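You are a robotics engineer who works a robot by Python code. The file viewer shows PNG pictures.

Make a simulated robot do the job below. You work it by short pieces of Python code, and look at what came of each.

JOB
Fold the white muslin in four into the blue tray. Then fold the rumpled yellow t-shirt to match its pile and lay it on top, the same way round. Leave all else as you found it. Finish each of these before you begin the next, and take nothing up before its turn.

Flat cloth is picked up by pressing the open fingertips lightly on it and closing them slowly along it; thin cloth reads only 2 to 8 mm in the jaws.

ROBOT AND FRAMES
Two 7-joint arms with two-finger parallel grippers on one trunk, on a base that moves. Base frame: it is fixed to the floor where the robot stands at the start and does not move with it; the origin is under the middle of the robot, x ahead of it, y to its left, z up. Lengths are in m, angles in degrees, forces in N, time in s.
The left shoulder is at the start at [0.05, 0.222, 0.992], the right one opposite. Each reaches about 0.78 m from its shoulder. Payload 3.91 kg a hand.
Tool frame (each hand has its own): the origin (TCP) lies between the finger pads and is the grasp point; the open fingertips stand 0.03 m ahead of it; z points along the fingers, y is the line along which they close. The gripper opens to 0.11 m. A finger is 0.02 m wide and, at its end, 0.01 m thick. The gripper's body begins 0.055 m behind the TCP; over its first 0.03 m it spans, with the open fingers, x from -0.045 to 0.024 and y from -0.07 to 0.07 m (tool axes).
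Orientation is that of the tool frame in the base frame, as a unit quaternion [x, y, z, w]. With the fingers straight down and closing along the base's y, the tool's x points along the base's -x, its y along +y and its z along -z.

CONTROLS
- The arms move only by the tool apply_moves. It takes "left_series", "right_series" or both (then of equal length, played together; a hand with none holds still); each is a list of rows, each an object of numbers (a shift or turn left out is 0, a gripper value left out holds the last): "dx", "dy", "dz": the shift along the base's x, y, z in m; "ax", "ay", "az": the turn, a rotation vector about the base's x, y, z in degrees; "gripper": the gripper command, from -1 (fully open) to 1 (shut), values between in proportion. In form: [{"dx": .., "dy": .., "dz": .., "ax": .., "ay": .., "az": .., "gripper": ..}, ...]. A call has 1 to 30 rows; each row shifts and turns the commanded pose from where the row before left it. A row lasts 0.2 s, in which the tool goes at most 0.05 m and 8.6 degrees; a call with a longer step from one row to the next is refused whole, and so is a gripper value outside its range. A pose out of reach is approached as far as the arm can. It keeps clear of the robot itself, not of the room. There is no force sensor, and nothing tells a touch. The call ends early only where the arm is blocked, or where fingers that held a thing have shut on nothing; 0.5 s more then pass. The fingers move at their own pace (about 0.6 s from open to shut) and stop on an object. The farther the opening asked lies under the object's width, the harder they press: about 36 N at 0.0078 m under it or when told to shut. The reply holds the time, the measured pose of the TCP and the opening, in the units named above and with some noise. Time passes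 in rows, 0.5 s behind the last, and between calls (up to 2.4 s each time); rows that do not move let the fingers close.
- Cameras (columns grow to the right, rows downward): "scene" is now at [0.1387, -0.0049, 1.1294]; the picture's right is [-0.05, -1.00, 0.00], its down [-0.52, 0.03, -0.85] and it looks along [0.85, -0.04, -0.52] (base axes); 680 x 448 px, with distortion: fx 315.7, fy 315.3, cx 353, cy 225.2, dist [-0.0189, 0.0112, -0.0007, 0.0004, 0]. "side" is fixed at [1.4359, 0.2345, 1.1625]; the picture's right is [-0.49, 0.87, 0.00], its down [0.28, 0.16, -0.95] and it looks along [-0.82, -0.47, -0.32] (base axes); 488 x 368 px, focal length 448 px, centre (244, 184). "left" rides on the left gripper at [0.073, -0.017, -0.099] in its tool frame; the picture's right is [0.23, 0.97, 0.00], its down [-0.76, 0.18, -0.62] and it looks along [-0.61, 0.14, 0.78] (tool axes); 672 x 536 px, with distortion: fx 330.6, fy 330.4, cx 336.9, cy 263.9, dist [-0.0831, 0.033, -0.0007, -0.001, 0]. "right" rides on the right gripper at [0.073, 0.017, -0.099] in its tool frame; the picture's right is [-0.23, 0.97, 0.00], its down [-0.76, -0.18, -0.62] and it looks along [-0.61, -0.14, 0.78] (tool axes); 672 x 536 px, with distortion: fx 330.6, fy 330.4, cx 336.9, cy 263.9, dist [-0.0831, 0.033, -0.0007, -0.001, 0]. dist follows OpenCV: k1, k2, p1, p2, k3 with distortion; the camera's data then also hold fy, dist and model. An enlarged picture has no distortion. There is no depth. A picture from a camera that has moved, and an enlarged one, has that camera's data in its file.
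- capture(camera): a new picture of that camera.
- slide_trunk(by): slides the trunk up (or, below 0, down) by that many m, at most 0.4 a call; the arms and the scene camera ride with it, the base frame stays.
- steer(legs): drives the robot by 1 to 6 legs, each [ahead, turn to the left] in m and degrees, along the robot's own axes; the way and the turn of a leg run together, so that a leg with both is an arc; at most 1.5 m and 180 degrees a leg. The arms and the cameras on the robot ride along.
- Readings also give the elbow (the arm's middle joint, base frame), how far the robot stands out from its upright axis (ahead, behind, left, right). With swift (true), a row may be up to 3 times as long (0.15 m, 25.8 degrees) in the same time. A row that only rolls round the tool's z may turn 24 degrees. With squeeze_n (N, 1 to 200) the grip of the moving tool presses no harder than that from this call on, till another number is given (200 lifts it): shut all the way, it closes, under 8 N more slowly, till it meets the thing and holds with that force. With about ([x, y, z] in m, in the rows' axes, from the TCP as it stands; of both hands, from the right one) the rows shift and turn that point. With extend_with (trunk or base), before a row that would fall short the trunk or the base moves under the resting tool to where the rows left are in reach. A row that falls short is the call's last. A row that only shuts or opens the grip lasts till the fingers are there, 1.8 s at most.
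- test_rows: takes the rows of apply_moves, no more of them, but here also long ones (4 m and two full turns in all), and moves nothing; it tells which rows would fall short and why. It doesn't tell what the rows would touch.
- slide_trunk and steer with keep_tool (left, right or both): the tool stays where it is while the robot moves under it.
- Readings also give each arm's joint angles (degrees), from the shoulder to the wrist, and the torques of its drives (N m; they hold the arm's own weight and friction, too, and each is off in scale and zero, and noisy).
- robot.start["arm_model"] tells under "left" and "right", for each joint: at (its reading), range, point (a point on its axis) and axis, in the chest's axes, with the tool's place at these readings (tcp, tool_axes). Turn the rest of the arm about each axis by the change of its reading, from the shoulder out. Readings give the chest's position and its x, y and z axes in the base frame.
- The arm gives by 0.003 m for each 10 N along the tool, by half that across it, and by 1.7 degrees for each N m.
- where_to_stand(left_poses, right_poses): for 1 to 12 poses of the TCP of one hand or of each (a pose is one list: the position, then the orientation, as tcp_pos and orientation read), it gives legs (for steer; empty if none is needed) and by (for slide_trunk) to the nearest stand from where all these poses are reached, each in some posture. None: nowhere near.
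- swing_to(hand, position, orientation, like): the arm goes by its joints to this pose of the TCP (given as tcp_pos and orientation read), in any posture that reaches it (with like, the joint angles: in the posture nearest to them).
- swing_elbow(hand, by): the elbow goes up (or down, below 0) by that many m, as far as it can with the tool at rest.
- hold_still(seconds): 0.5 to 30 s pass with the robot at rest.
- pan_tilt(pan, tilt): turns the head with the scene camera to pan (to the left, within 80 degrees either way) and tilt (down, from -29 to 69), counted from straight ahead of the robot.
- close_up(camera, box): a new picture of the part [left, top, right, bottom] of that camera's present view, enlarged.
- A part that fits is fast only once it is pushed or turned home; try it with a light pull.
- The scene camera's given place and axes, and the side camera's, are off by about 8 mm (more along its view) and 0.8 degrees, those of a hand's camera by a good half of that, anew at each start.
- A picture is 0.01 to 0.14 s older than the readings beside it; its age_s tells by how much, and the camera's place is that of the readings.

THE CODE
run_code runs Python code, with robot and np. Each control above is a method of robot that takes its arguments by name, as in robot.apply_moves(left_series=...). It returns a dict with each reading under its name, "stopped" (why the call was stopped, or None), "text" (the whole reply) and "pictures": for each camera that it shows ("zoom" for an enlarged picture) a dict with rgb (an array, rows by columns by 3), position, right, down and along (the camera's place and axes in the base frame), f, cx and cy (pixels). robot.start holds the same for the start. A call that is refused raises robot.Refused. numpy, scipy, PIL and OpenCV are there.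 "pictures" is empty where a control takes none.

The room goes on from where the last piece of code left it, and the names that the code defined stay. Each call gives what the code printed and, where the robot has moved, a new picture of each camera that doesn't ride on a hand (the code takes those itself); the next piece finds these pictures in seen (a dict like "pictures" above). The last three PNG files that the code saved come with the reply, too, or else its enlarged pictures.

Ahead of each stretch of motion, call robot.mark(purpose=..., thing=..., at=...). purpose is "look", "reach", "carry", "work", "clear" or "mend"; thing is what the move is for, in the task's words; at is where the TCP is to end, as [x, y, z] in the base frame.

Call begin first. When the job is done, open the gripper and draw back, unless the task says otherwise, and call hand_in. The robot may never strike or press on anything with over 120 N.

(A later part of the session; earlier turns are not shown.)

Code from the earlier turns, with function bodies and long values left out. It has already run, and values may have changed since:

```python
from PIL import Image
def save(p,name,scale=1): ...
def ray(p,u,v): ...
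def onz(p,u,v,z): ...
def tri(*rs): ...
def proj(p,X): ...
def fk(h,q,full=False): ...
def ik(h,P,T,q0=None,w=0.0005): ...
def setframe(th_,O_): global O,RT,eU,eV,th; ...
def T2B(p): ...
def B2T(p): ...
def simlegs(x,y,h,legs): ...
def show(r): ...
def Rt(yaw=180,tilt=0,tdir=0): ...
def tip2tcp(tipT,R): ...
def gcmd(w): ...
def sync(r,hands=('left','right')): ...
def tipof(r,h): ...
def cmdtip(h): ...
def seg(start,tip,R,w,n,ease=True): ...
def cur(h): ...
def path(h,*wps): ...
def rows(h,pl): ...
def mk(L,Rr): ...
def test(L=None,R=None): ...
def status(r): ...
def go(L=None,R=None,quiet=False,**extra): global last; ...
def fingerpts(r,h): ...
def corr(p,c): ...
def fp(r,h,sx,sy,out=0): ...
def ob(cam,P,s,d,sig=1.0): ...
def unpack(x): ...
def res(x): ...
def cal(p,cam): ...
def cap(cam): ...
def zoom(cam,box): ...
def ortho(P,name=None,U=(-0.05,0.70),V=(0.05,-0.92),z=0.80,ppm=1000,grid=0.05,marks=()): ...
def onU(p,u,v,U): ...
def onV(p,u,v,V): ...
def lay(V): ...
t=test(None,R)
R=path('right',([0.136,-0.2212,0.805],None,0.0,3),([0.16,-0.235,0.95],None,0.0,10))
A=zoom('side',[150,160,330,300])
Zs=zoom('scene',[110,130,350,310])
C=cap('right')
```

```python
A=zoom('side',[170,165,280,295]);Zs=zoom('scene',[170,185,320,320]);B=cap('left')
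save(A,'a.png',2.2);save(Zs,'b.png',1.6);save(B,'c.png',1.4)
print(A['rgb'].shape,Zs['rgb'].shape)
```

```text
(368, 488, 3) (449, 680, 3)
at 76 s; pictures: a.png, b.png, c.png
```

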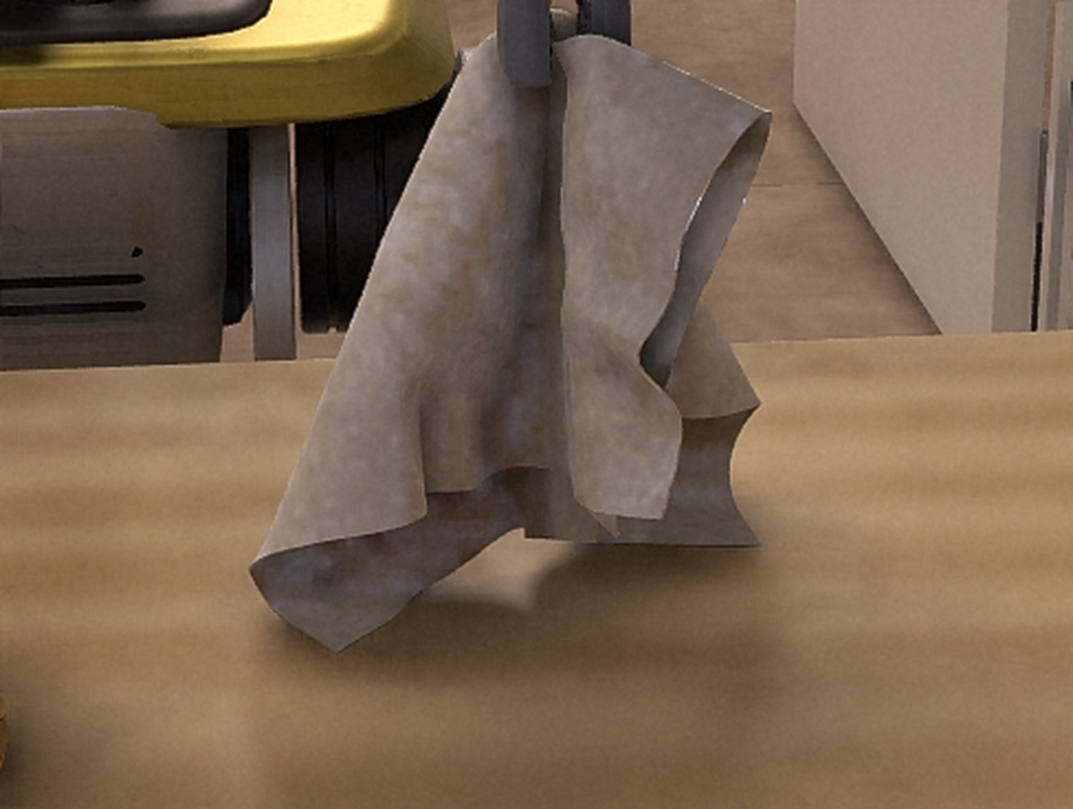

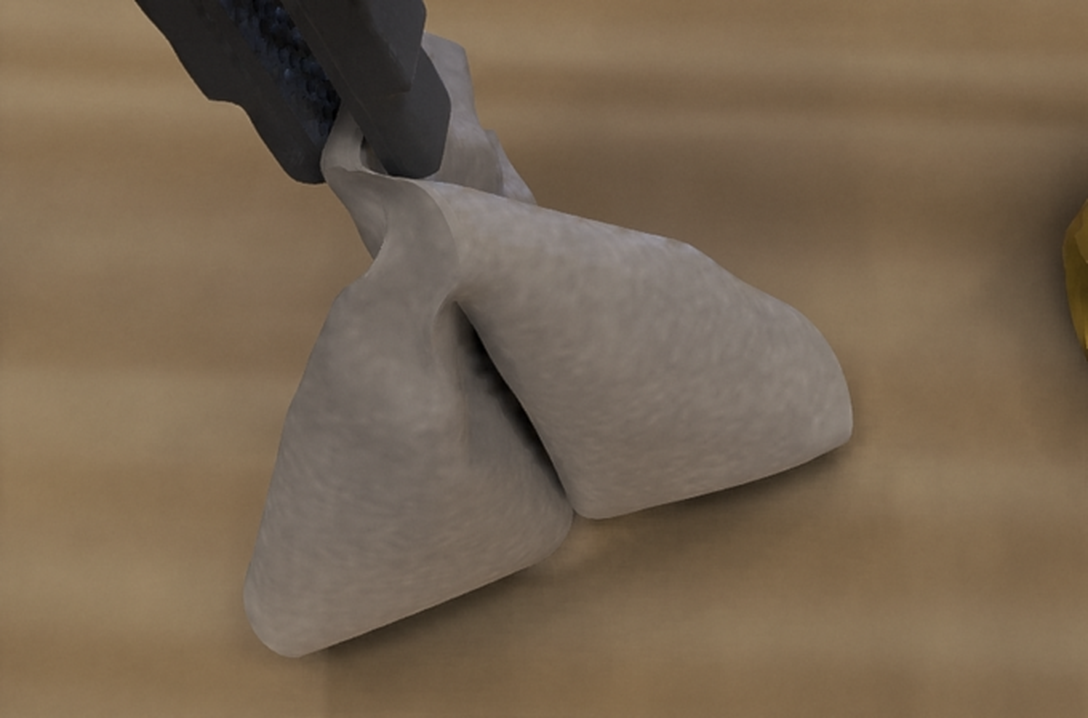

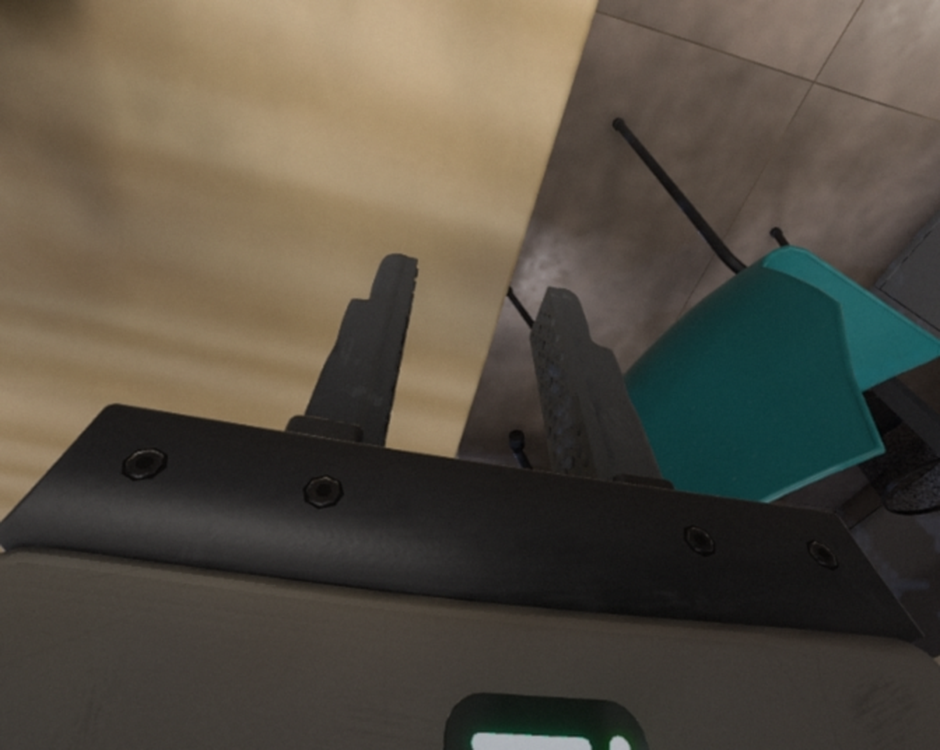

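```python
C=cap('right')
pa={'a':(250,570),'b':(335,650),'c':(760,405),'d':(760,547),'e':(770,112),'f':(525,540),'g':(665,518),'h':(425,515)}
ps={'Ltip':(280,655),'Rtip':(850,435),'mid':(575,515),'Rsh':(690,245),'far':(450,40)}
pc={'Ltip':(420,5),'Rtip':(235,145),'far':(445,275)}
for k,uv in pa.items(): print(k,'on table',B2T(onz(A,uv[0]/2.2,uv[1]/2.2,0.8)),'U=.16',onU(A,uv[0]/2.2,uv[1]/2.2,0.16))
for k,uv in ps.items():
    for k2,uv2 in pa.items():
        x,e=tri(ray(Zs,uv[0]/1.6,uv[1]/1.6),ray(A,uv2[0]/2.2,uv2[1]/2.2))
        if e[0]<0.006: print(k,k2,B2T(x),round(e[0],4))
for k,uv in pc.items():
    x,e=tri(ray(C,*uv),ray(Zs,ps[k][0]/1.6,ps[k][1]/1.6));print('hand',k,B2T(x),e)
save(zoom('right',[200,0,480,300]),'a.png',1.5)
```

```text
a on table [ 0.1329 -0.319   0.8   ] U=.16 [ 0.16   -0.3181  0.814 ]
b on table [ 0.1799 -0.2963  0.8   ] U=.16 [ 0.16   -0.2963  0.789 ]
c on table [ 0.0377 -0.162   0.8   ] U=.16 [ 0.16   -0.1824  0.8558]
d on table [ 0.1334 -0.1769  0.8   ] U=.16 [ 0.16   -0.1814  0.8138]
e on table [-0.2525 -0.1123  0.8   ] U=.16 [ 0.16   -0.1816  0.9378]
f on table [ 0.1225 -0.2423  0.8   ] U=.16 [ 0.16   -0.2451  0.8191]
g on table [ 0.1128 -0.2013  0.8   ] U=.16 [ 0.16   -0.2074  0.8238]
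h on table [ 0.1041 -0.2697  0.8   ] U=.16 [ 0.16   -0.2716  0.8278]
Ltip c [ 0.0924 -0.1758  0.8225] 0.0053
Ltip d [ 0.1036 -0.1683  0.7865] 0.0041
Rtip a [ 0.1589 -0.3178  0.8135] 0.0004
mid f [ 0.1369 -0.2434  0.8073] 0.0
Rsh h [ 0.1995 -0.2733  0.8474] 0.0004
far d [ 0.2575 -0.1988  0.8639] 0.0011
hand Ltip [ 0.0968 -0.1728  0.806 ] [0.0008424230334601496, 0.0008424230334601337]
hand Rtip [ 0.1618 -0.3178  0.8126] [0.00228570402791859, 0.0022857040279187935]
hand far [ 0.349  -0.1439  0.7707] [0.013029708022284805, 0.013029708022284715]
at 76 s; pictures: a.png
```

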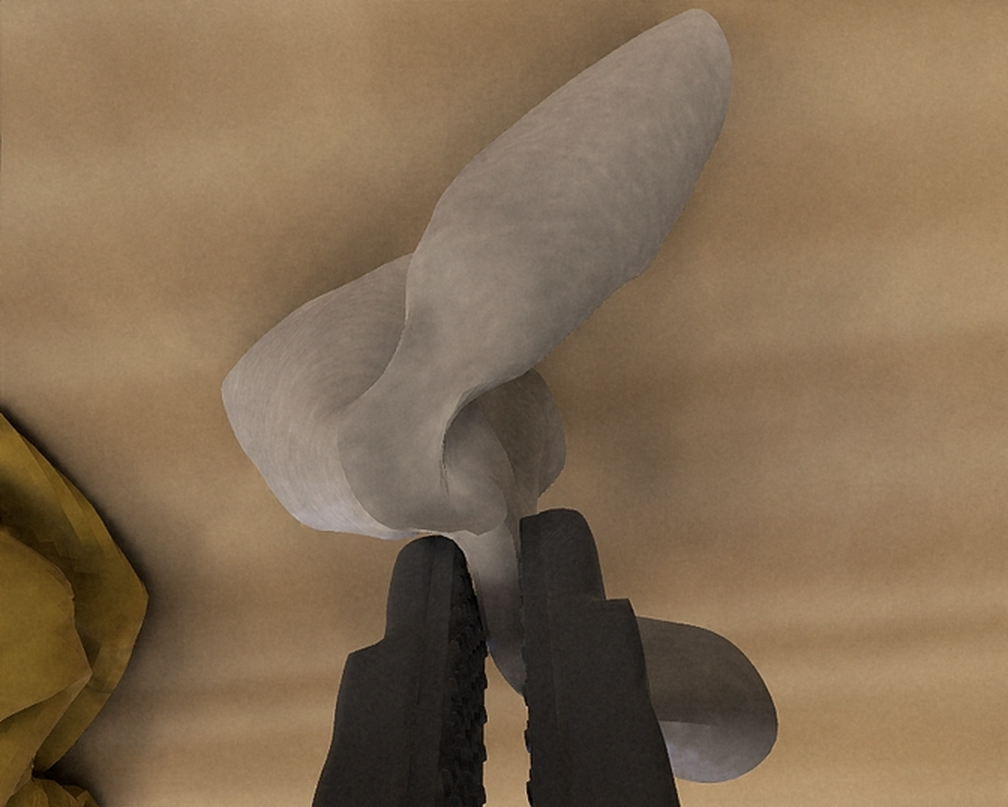

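```python
robot.mark(purpose='mend',thing='white muslin',at=list(map(float,T2B([0.075,-0.25,0.84]))))
R=path('right',([0.30,-0.24,0.985],Rt(180),0.0,9),([0.075,-0.25,0.815],Rt(180),0.0,14))
t=test(None,R)
if 'every row' in t['text']:
    r=go(None,R)
    A=zoom('side',[140,200,340,330]);B=cap('left');C=cap('right')
    save(A,'a.png',2);save(C,'c.png')
```

```text
right_series 23 max step 0.0258 0.57
every row is in reach
t 81.0 stopped None
left tip [ 0.1789 -0.0197  0.8797] err [-1.1  0.3 -0.3] ang 0.17 gap 0.039 q [87.7, 84.8, -96.2, 119.5, 85.7, -82.7, 34.2] tau [4.16, 0.82, 4.75, 0.27, 0.27, -0.04, 0.12]
right tip [ 0.0742 -0.2493  0.8144] err [-0.8  0.7 -0.6] ang 0.26 gap 0.0086 q [80.3, -15.0, -104.0, 95.9, -100.7, 79.8, -66.6] tau [10.07, -1.1, 6.01, 1.07, 0.09, -0.01, 0.17]
at 81 s; pictures: scene, side, a.png, c.png
```

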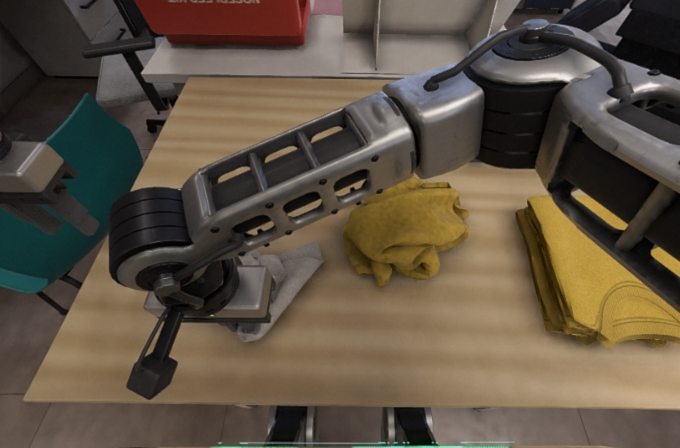

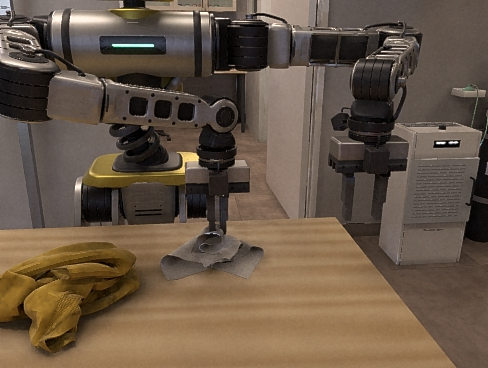

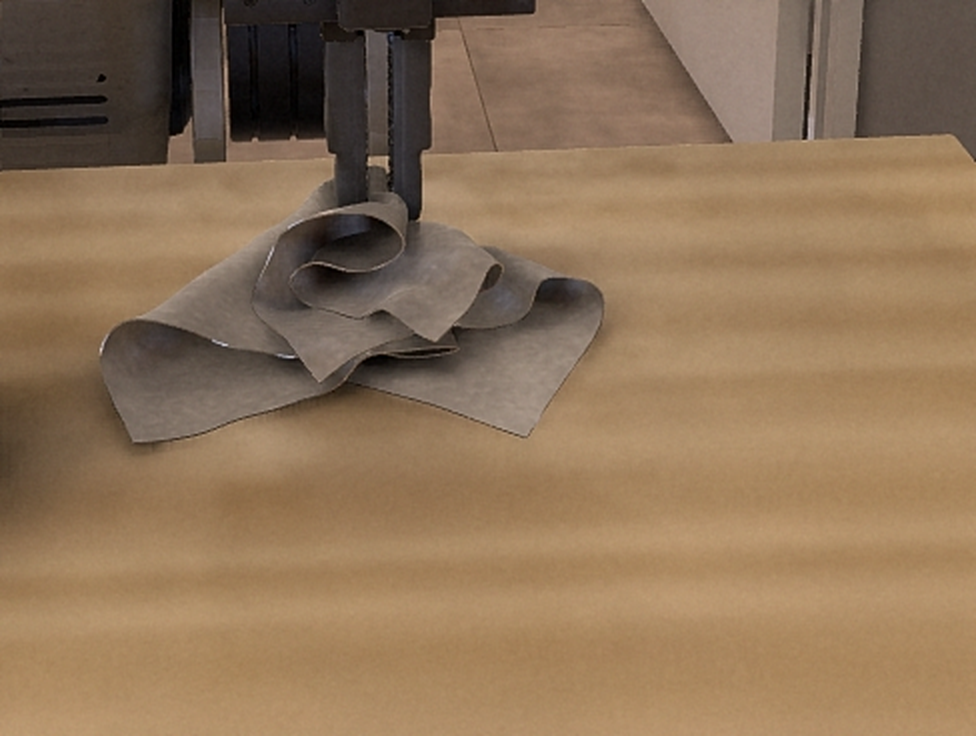

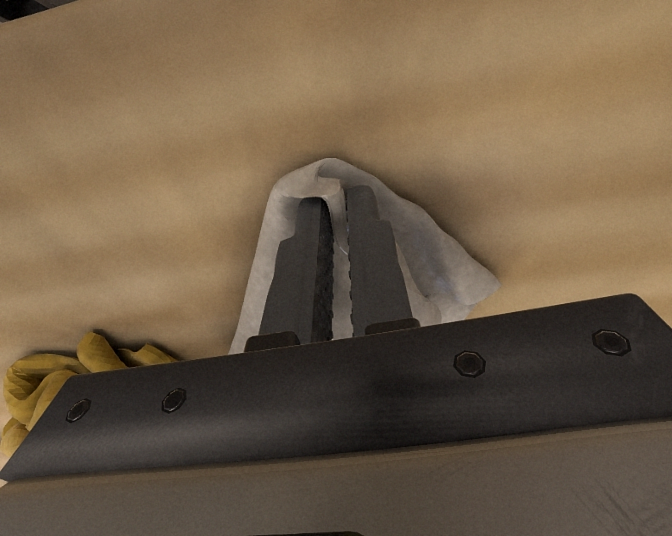

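```python
for k,uv in dict(b=(135,442),b1=(100,352),b2=(300,402),d=(527,436),d1=(603,318),d2=(350,383)).items(): print(k,B2T(onz(A,uv[0]/2,uv[1]/2,0.8005)))
robot.mark(purpose='mend',thing='white muslin',at=list(map(float,T2B([0.19,-0.33,0.90]))))
R=path('right',([0.074,-0.25,0.82],None,0.035,2,False),([0.085,-0.26,0.87],None,0.035,3),([0.19,-0.325,0.875],Rt(165),0.035,6))
L=path('left',([0.18,-0.03,0.88],None,0.035,2),([0.18,-0.07,0.88],None,0.035,3),([0.19,-0.165,0.875],Rt(195),0.035,6))
t=test(L,R)
if 'every row' in t['text']:
    r=go(L,R)
    A=zoom('side',[130,200,300,310]);B=cap('left');C=cap('right');Zs=zoom('scene',[160,200,370,360])
    kw=dict(U=(0.02,0.27),V=(-0.1,-0.42),ppm=2000,z=0.801)
    Image.fromarray(np.vstack([np.hstack([ortho(Zs,None,**kw),ortho(A,None,**kw)]),np.hstack([ortho(B,None,**kw),ortho(C,None,**kw)])])).save('a.png');save(A,'b.png',2)
```

```text
b [ 0.2106 -0.335   0.8005]
b1 [ 0.1494 -0.3493  0.8005]
b2 [ 0.1906 -0.2823  0.8005]
d [ 0.2197 -0.2108  0.8005]
d1 [ 0.1419 -0.1735  0.8005]
d2 [ 0.1796 -0.2653  0.8005]
left_series 11 max step 0.0199 3.13
right_series 11 max step 0.0257 3.13
every row is in reach
t 83.6 stopped None
left tip [ 0.1895 -0.1649  0.875 ] err [-0.5  0.1  0. ] ang 0.29 gap 0.0349 q [88.9, 61.1, -98.9, 125.1, 84.0, -82.3, 78.7] tau [5.91, 0.73, 4.71, 0.55, 0.18, 0.02, 0.07]
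right tip [ 0.1898 -0.3246  0.8753] err [-0.2  0.4  0.3] ang 0.37 gap 0.0346 q [87.3, 4.0, -96.0, 97.1, -93.3, 83.9, -71.2] tau [12.33, -0.87, 5.56, 0.23, -0.11, -0.04, 0.09]
at 84 s; pictures: scene, side, a.png, b.png
```

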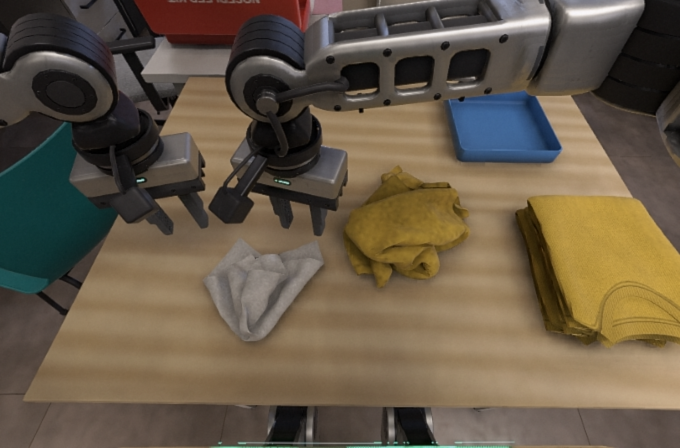

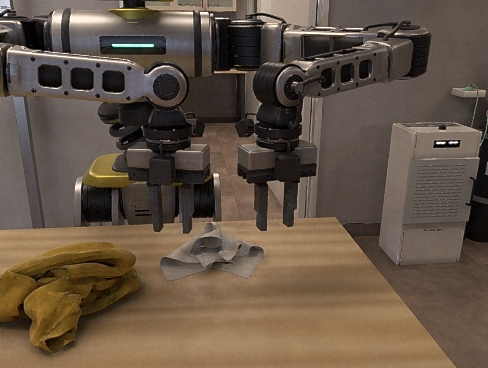

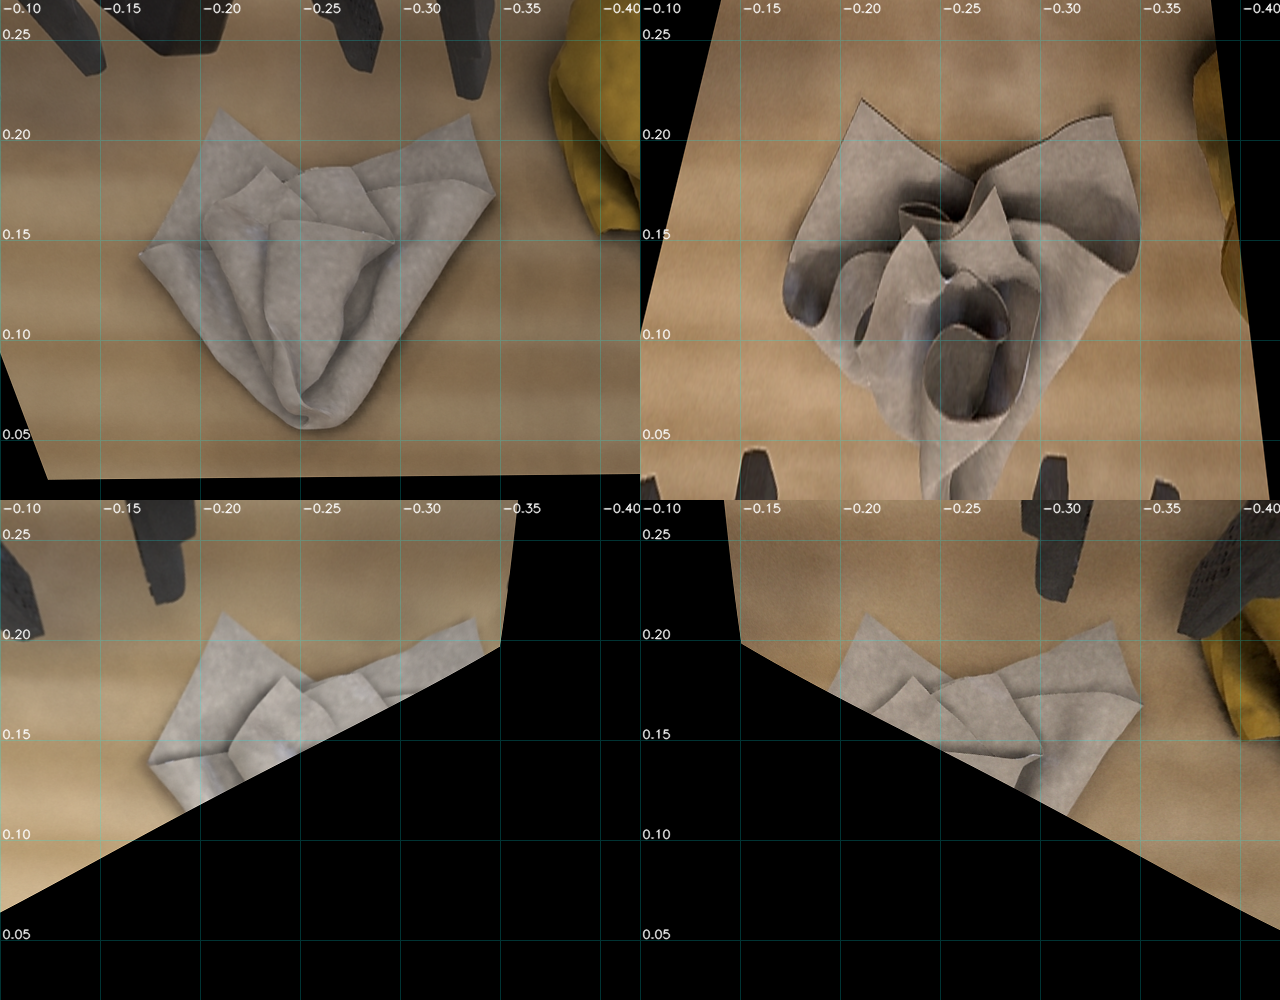

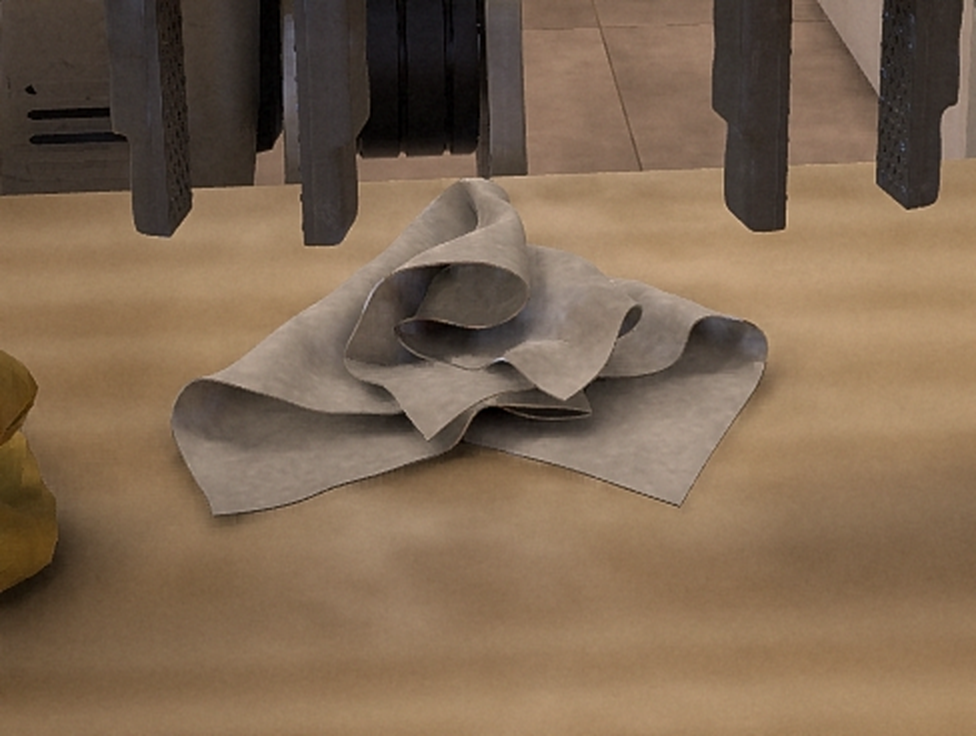

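```python
robot.mark(purpose='mend',thing='white muslin',at=list(map(float,T2B([0.19,-0.215,0.83]))))
L=path('left',([0.1905,-0.215,0.812],Rt(192),0.033,5),([0.1905,-0.215,0.7987],None,None,3),([0.1905,-0.215,0.7987],None,None,1),([0.1905,-0.215,0.799],None,0.0,8,False),([0.1905,-0.215,0.799],None,0.0,1))
R=path('right',([0.189,-0.35,0.885],Rt(158),0.033,4),(None,None,None,14))
t=test(L,R)
if 'every row' in t['text']:
    r=go(L,R)
    A=zoom('side',[130,200,300,310]);save(A,'a.png',2);save(zoom('left',[200,60,520,315]),'b.png')
```

```text
left_series 18 max step 0.0205 0.76
right_series 18 max step 0.0081 2.11
every row is in reach
t 89.1 stopped None
left tip [ 0.1902 -0.2154  0.8012] err [-0.3 -0.4  2.2] ang 0.13 gap 0.0022 q [78.9, 49.1, -102.5, 119.7, 72.9, -75.9, 85.1] tau [4.7, 0.37, 2.67, 1.05, 0.36, 0.1, 0.11]
right tip [ 0.1888 -0.3496  0.8847] err [-0.2  0.4 -0.3] ang 0.34 gap 0.0346 q [88.4, 8.5, -95.4, 101.9, -92.7, 85.0, -64.1] tau [11.99, -0.22, 5.86, 0.2, -0.01, -0.04, 0.1]
at 89 s; pictures: scene, side, a.png, b.png
```

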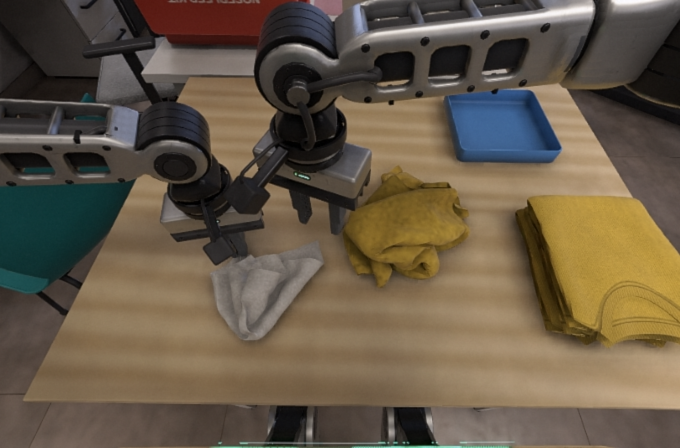

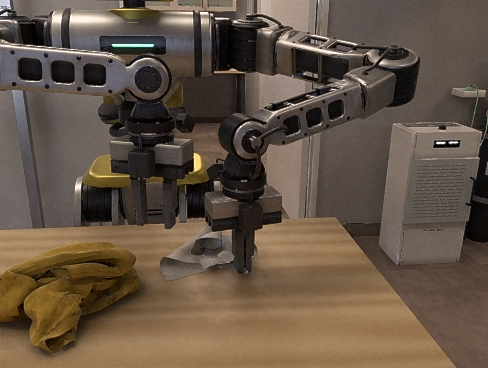

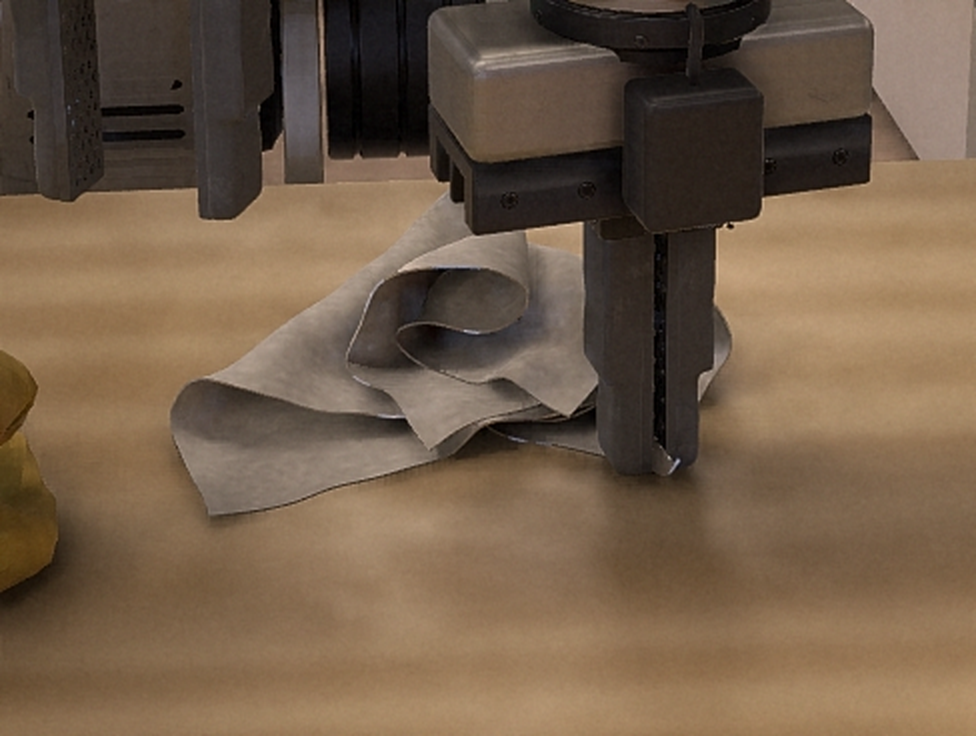

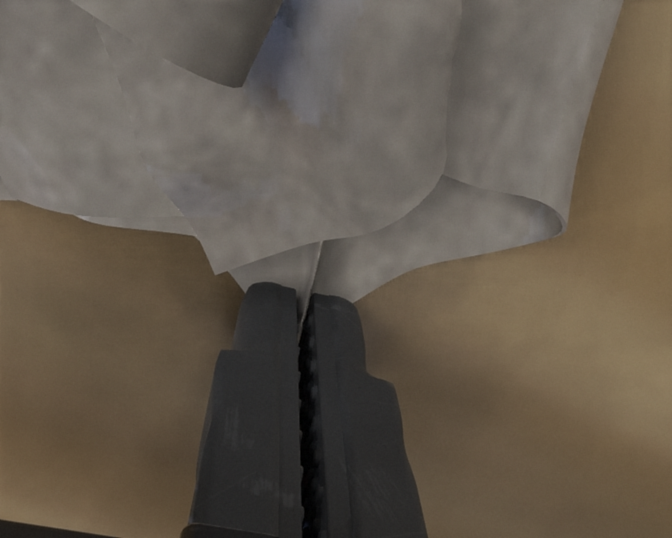

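```python
L=path('left',([0.192,-0.21,0.806],None,0.0,2),([0.2,-0.135,0.808],Rt(200),0.0,6))
R=path('right',(None,None,None,3),([0.185,-0.315,0.85],Rt(160),0.033,5))
r=go(L,R)
A=zoom('side',[130,200,330,310]);C=cap('right');Zs=zoom('scene',[140,200,370,360])
kw=dict(U=(0.02,0.27),V=(-0.1,-0.42),ppm=2000,z=0.801)
Image.fromarray(np.vstack([np.hstack([ortho(Zs,None,**kw),ortho(A,None,**kw)]),np.hstack([ortho(cap('left'),None,**kw),ortho(C,None,**kw)])])).save('a.png');save(A,'b.png',2)
```

```text
t 91.2 stopped None
left tip [ 0.1992 -0.1349  0.8073] err [-0.8  0.1 -0.7] ang 0.18 gap 0.0022 q [80.4, 62.9, -102.6, 118.6, 75.8, -73.8, 77.5] tau [5.89, 0.7, 4.54, 1.09, 0.17, -0.06, 0.18]
right tip [ 0.1852 -0.315   0.8497] err [ 0.2  0.  -0.3] ang 0.25 gap 0.0346 q [84.7, 1.7, -98.3, 95.0, -96.0, 82.1, -65.6] tau [11.64, -0.6, 5.81, 0.46, -0.07, -0.09, 0.08]
at 91 s; pictures: scene, side, a.png, b.png
```

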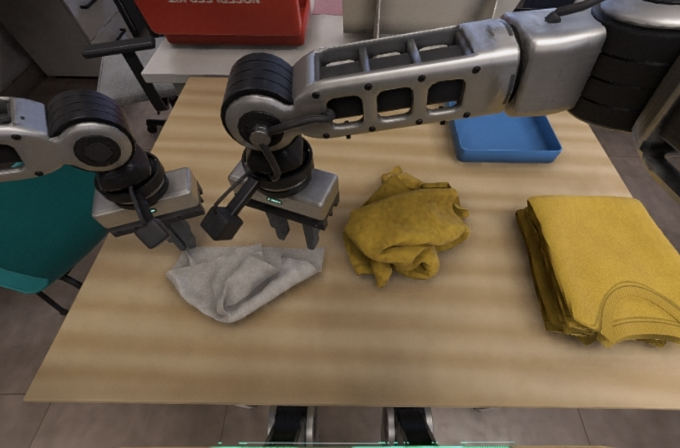

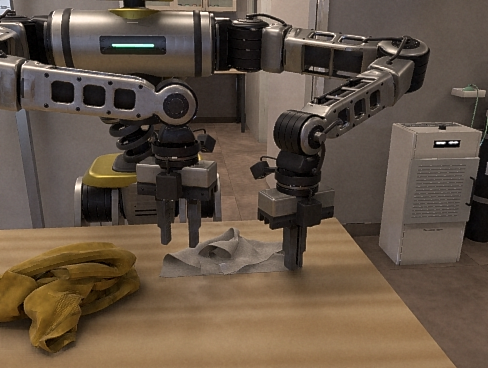

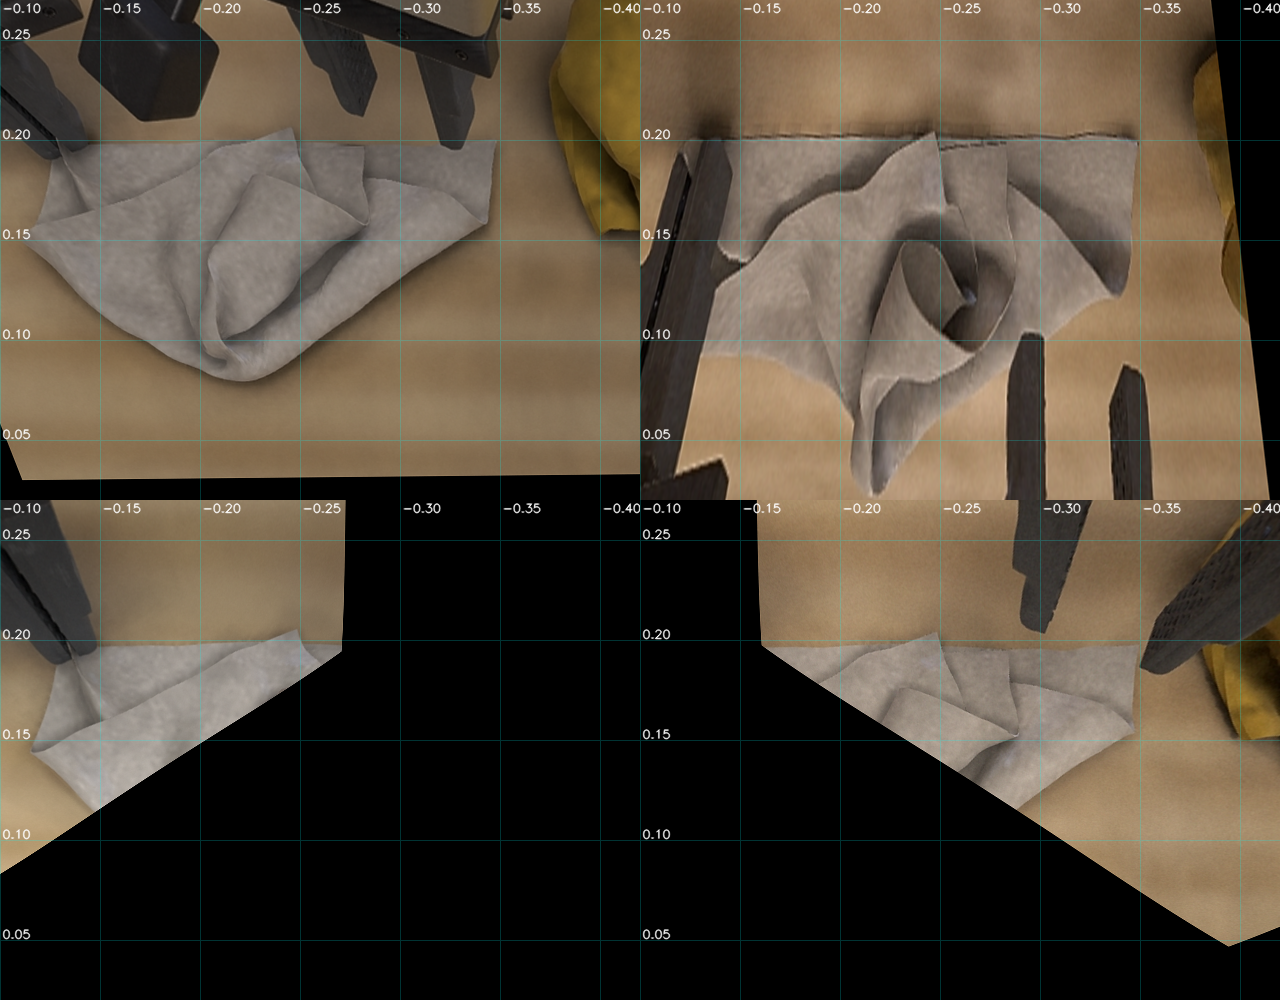

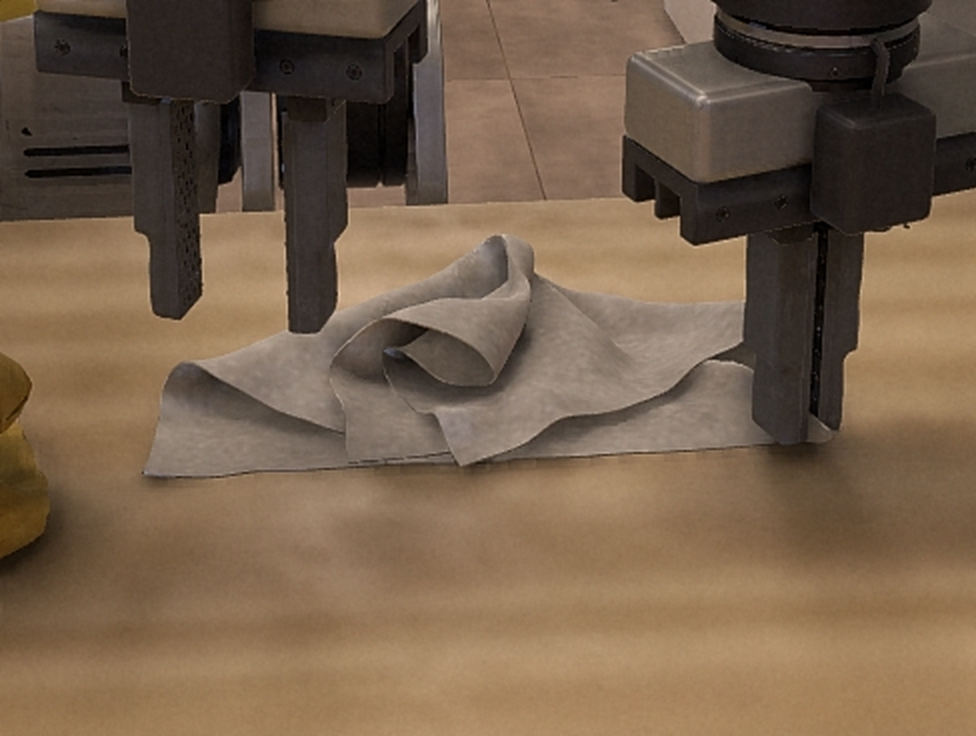

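```python
robot.mark(purpose='mend',thing='white muslin',at=list(map(float,T2B([0.182,-0.332,0.83]))))
R=path('right',([0.182,-0.332,0.812],Rt(133),0.033,5),([0.182,-0.332,0.798],None,None,3),([0.182,-0.332,0.798],None,None,1),([0.182,-0.332,0.7983],None,0.0,8,False),([0.182,-0.332,0.7983],None,0.0,1))
L=path('left',(None,None,None,9),([0.198,-0.147,0.808],Rt(210),0.0,8,False),(None,None,None,1))
t=test(L,R)
if 'every row' in t['text']:
    r=go(L,R)
    A=zoom('side',[130,200,330,310]);save(A,'a.png',2);save(zoom('right',[170,60,490,315]),'b.png')
```

```text
left_series 18 max step 0.0015 1.25
right_series 18 max step 0.0106 6.87
every row is in reach
t 94.9 stopped None
left tip [ 0.1966 -0.1473  0.8071] err [-1.4 -0.3 -0.9] ang 0.12 gap 0.0022 q [79.4, 61.2, -101.5, 119.5, 74.8, -74.6, 90.3] tau [6.22, 1.47, 4.39, 1.22, 0.29, -0.14, 0.15]
right tip [ 0.1824 -0.3309  0.8   ] err [0.4 1.1 1.7] ang 0.36 gap 0.0016 q [79.0, 4.3, -102.0, 95.8, -102.6, 78.3, -38.4] tau [9.43, -0.44, 3.18, 0.95, 0.14, 0.08, 0.12]
at 95 s; pictures: scene, side, a.png, b.png
```

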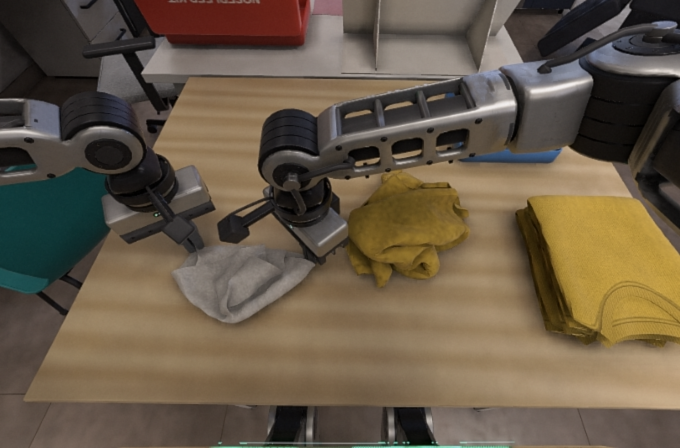

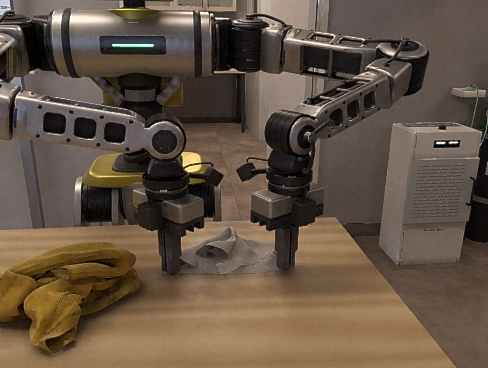

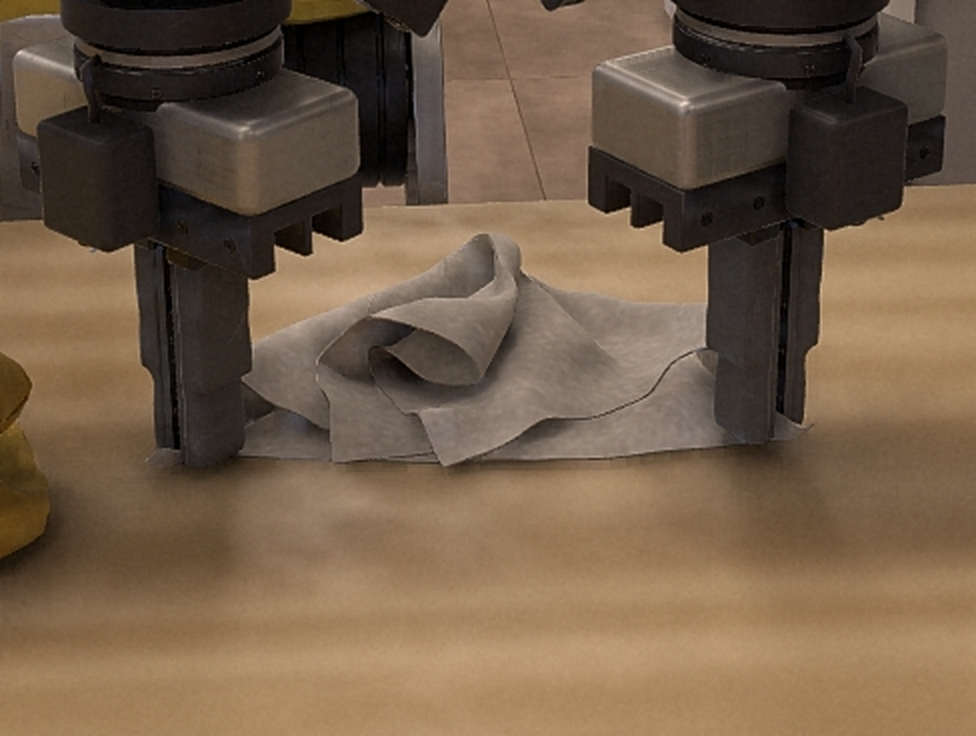

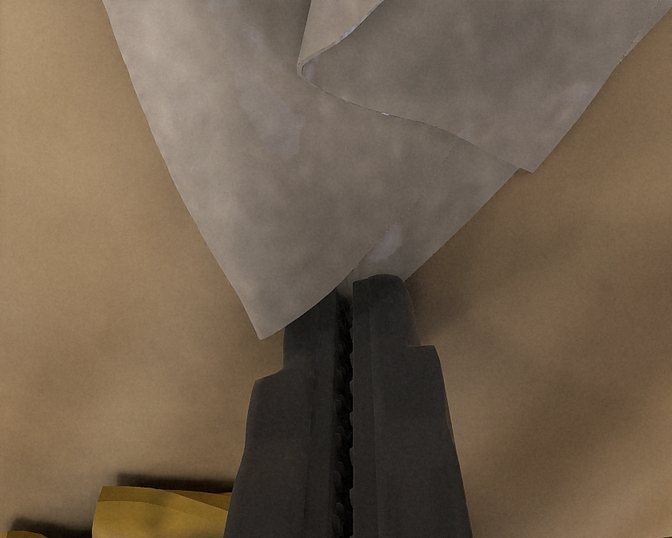

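```python
robot.mark(purpose='mend',thing='white muslin',at=list(map(float,T2B([0.25,-0.318,1.09]))))
L=path('left',([0.19,-0.14,0.9],Rt(220),0.0,5),([0.25,-0.128,1.06],Rt(225),0.0,8))
R=path('right',([0.18,-0.326,0.9],Rt(135),0.0,5),([0.25,-0.316,1.06],Rt(135),0.0,8))
t=test(L,R)
if 'every row' in t['text']:
    r=go(L,R)
    A=zoom('side',[110,70,390,330]);save(A,'a.png',2)
```

```text
left_series 13 max step 0.0271 2.55
right_series 13 max step 0.0277 0.51
every row is in reach
t 98.0 stopped None
left tip [ 0.2487 -0.1278  1.0595] err [-1.3  0.2 -0.5] ang 0.26 gap 0.0019 q [107.2, 56.9, -85.3, 104.9, 104.5, -106.0, 94.8] tau [7.39, -0.91, 4.89, -1.29, 0.28, -0.12, 0.24]
right tip [ 0.25   -0.3153  1.0589] err [ 0.   0.7 -1.1] ang 0.29 gap 0.0016 q [104.6, -0.5, -81.9, 76.2, -77.5, 100.9, -55.8] tau [12.83, 0.91, 5.59, -1.15, -0.08, 0.03, 0.16]
at 99 s; pictures: scene, side, a.png
```

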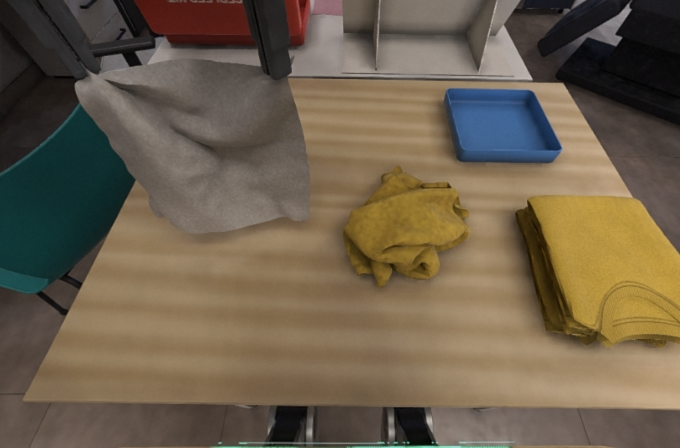

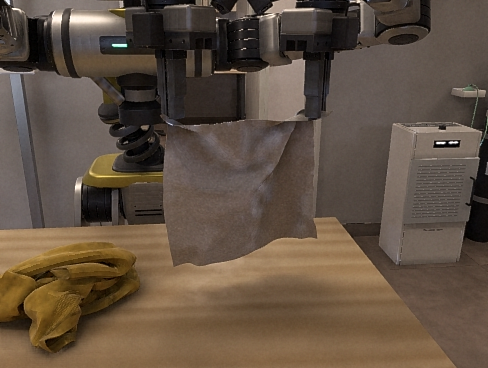

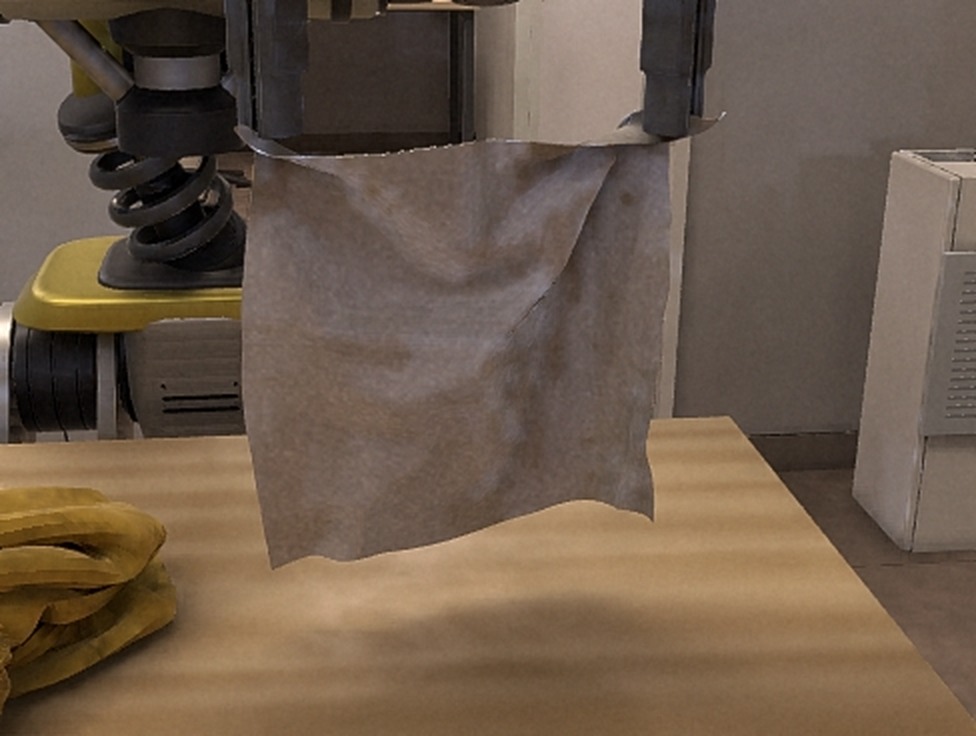

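```python
robot.mark(purpose='work',thing='white muslin',at=list(map(float,T2B([0.10,-0.32,0.94]))))
wp=[(0.25,1.05),(0.245,1.032),(0.232,1.015),(0.215,0.999),(0.197,0.984),(0.179,0.969),(0.161,0.955),(0.143,0.941),(0.126,0.928),(0.112,0.917),(0.102,0.91),(0.098,0.908)]
L=[(np.array([u,-0.126,z]),Rt(225),0.0) for u,z in wp]
R=[(np.array([u,-0.319,z]),Rt(135),0.0) for u,z in wp]
t=test(L,R)
if 'every row' in t['text']:
    r=go(L,R)
    A=zoom('side',[130,170,330,310]);save(A,'a.png',2)
    ortho(A,'b.png',U=(0.02,0.27),V=(-0.06,-0.38),ppm=2000,z=0.8)
```

```text
left_series 12 max step 0.0234 0.0
right_series 12 max step 0.0234 0.0
left hand would fall short: row 12 (row 12: joint 4 at its end (1 is at the shoulder); short by 0.006 m and 0.0 degrees; the last pose is in reach with the trunk moved by 0.05 m; with extend_with the robot looks for a place from which the rows are in reach)
at 100 s; pictures: scene, side
```

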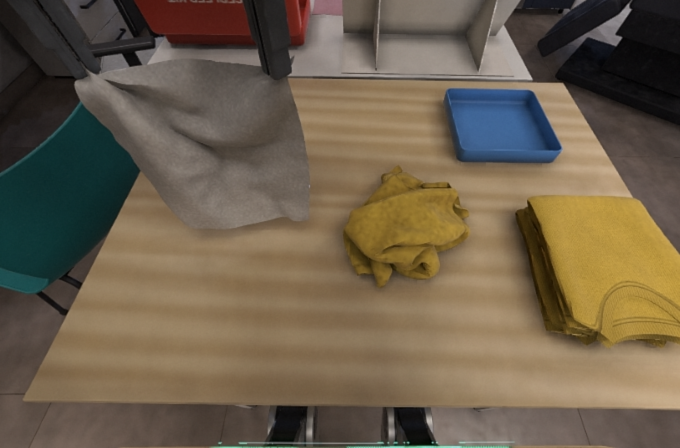

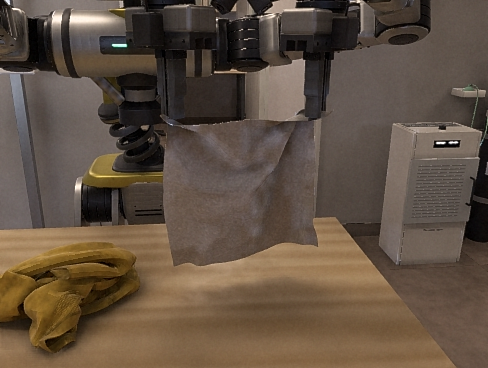

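```python
wp=[(0.257,1.052),(0.26,1.035),(0.248,1.016),(0.231,0.999),(0.213,0.984),(0.195,0.969),(0.177,0.955),(0.159,0.941),(0.142,0.928),(0.128,0.917),(0.118,0.91),(0.114,0.908)]
L=[(np.array([u,-0.126,z]),Rt(225),0.0) for u,z in wp]
R=[(np.array([u,-0.319,z]),Rt(135),0.0) for u,z in wp]
t=test(L,R)
if 'every row' in t['text']:
    r=go(L,R)
    A=zoom('side',[130,170,330,310]);save(A,'a.png',2)
    ortho(A,'b.png',U=(0.02,0.27),V=(-0.06,-0.38),ppm=2000,z=0.8)
```

```text
left_series 12 max step 0.024 0.0
right_series 12 max step 0.024 0.0
every row is in reach
t 103.9 stopped None
left tip [ 0.113  -0.1265  0.9076] err [-1.  -0.5 -0.4] ang 0.12 gap 0.0019 q [91.8, 78.9, -95.6, 141.7, 87.4, -87.5, 107.3] tau [4.1, 0.81, 3.73, 0.07, 0.27, -0.05, 0.04]
right tip [ 0.1136 -0.3184  0.907 ] err [-0.4  0.6 -1. ] ang 0.3 gap 0.0016 q [91.2, 0.9, -93.6, 109.9, -90.2, 86.2, -25.7] tau [10.82, -0.33, 5.89, 0.15, 0.04, 0.02, 0.15]
at 104 s; pictures: scene, side, a.png, b.png
```

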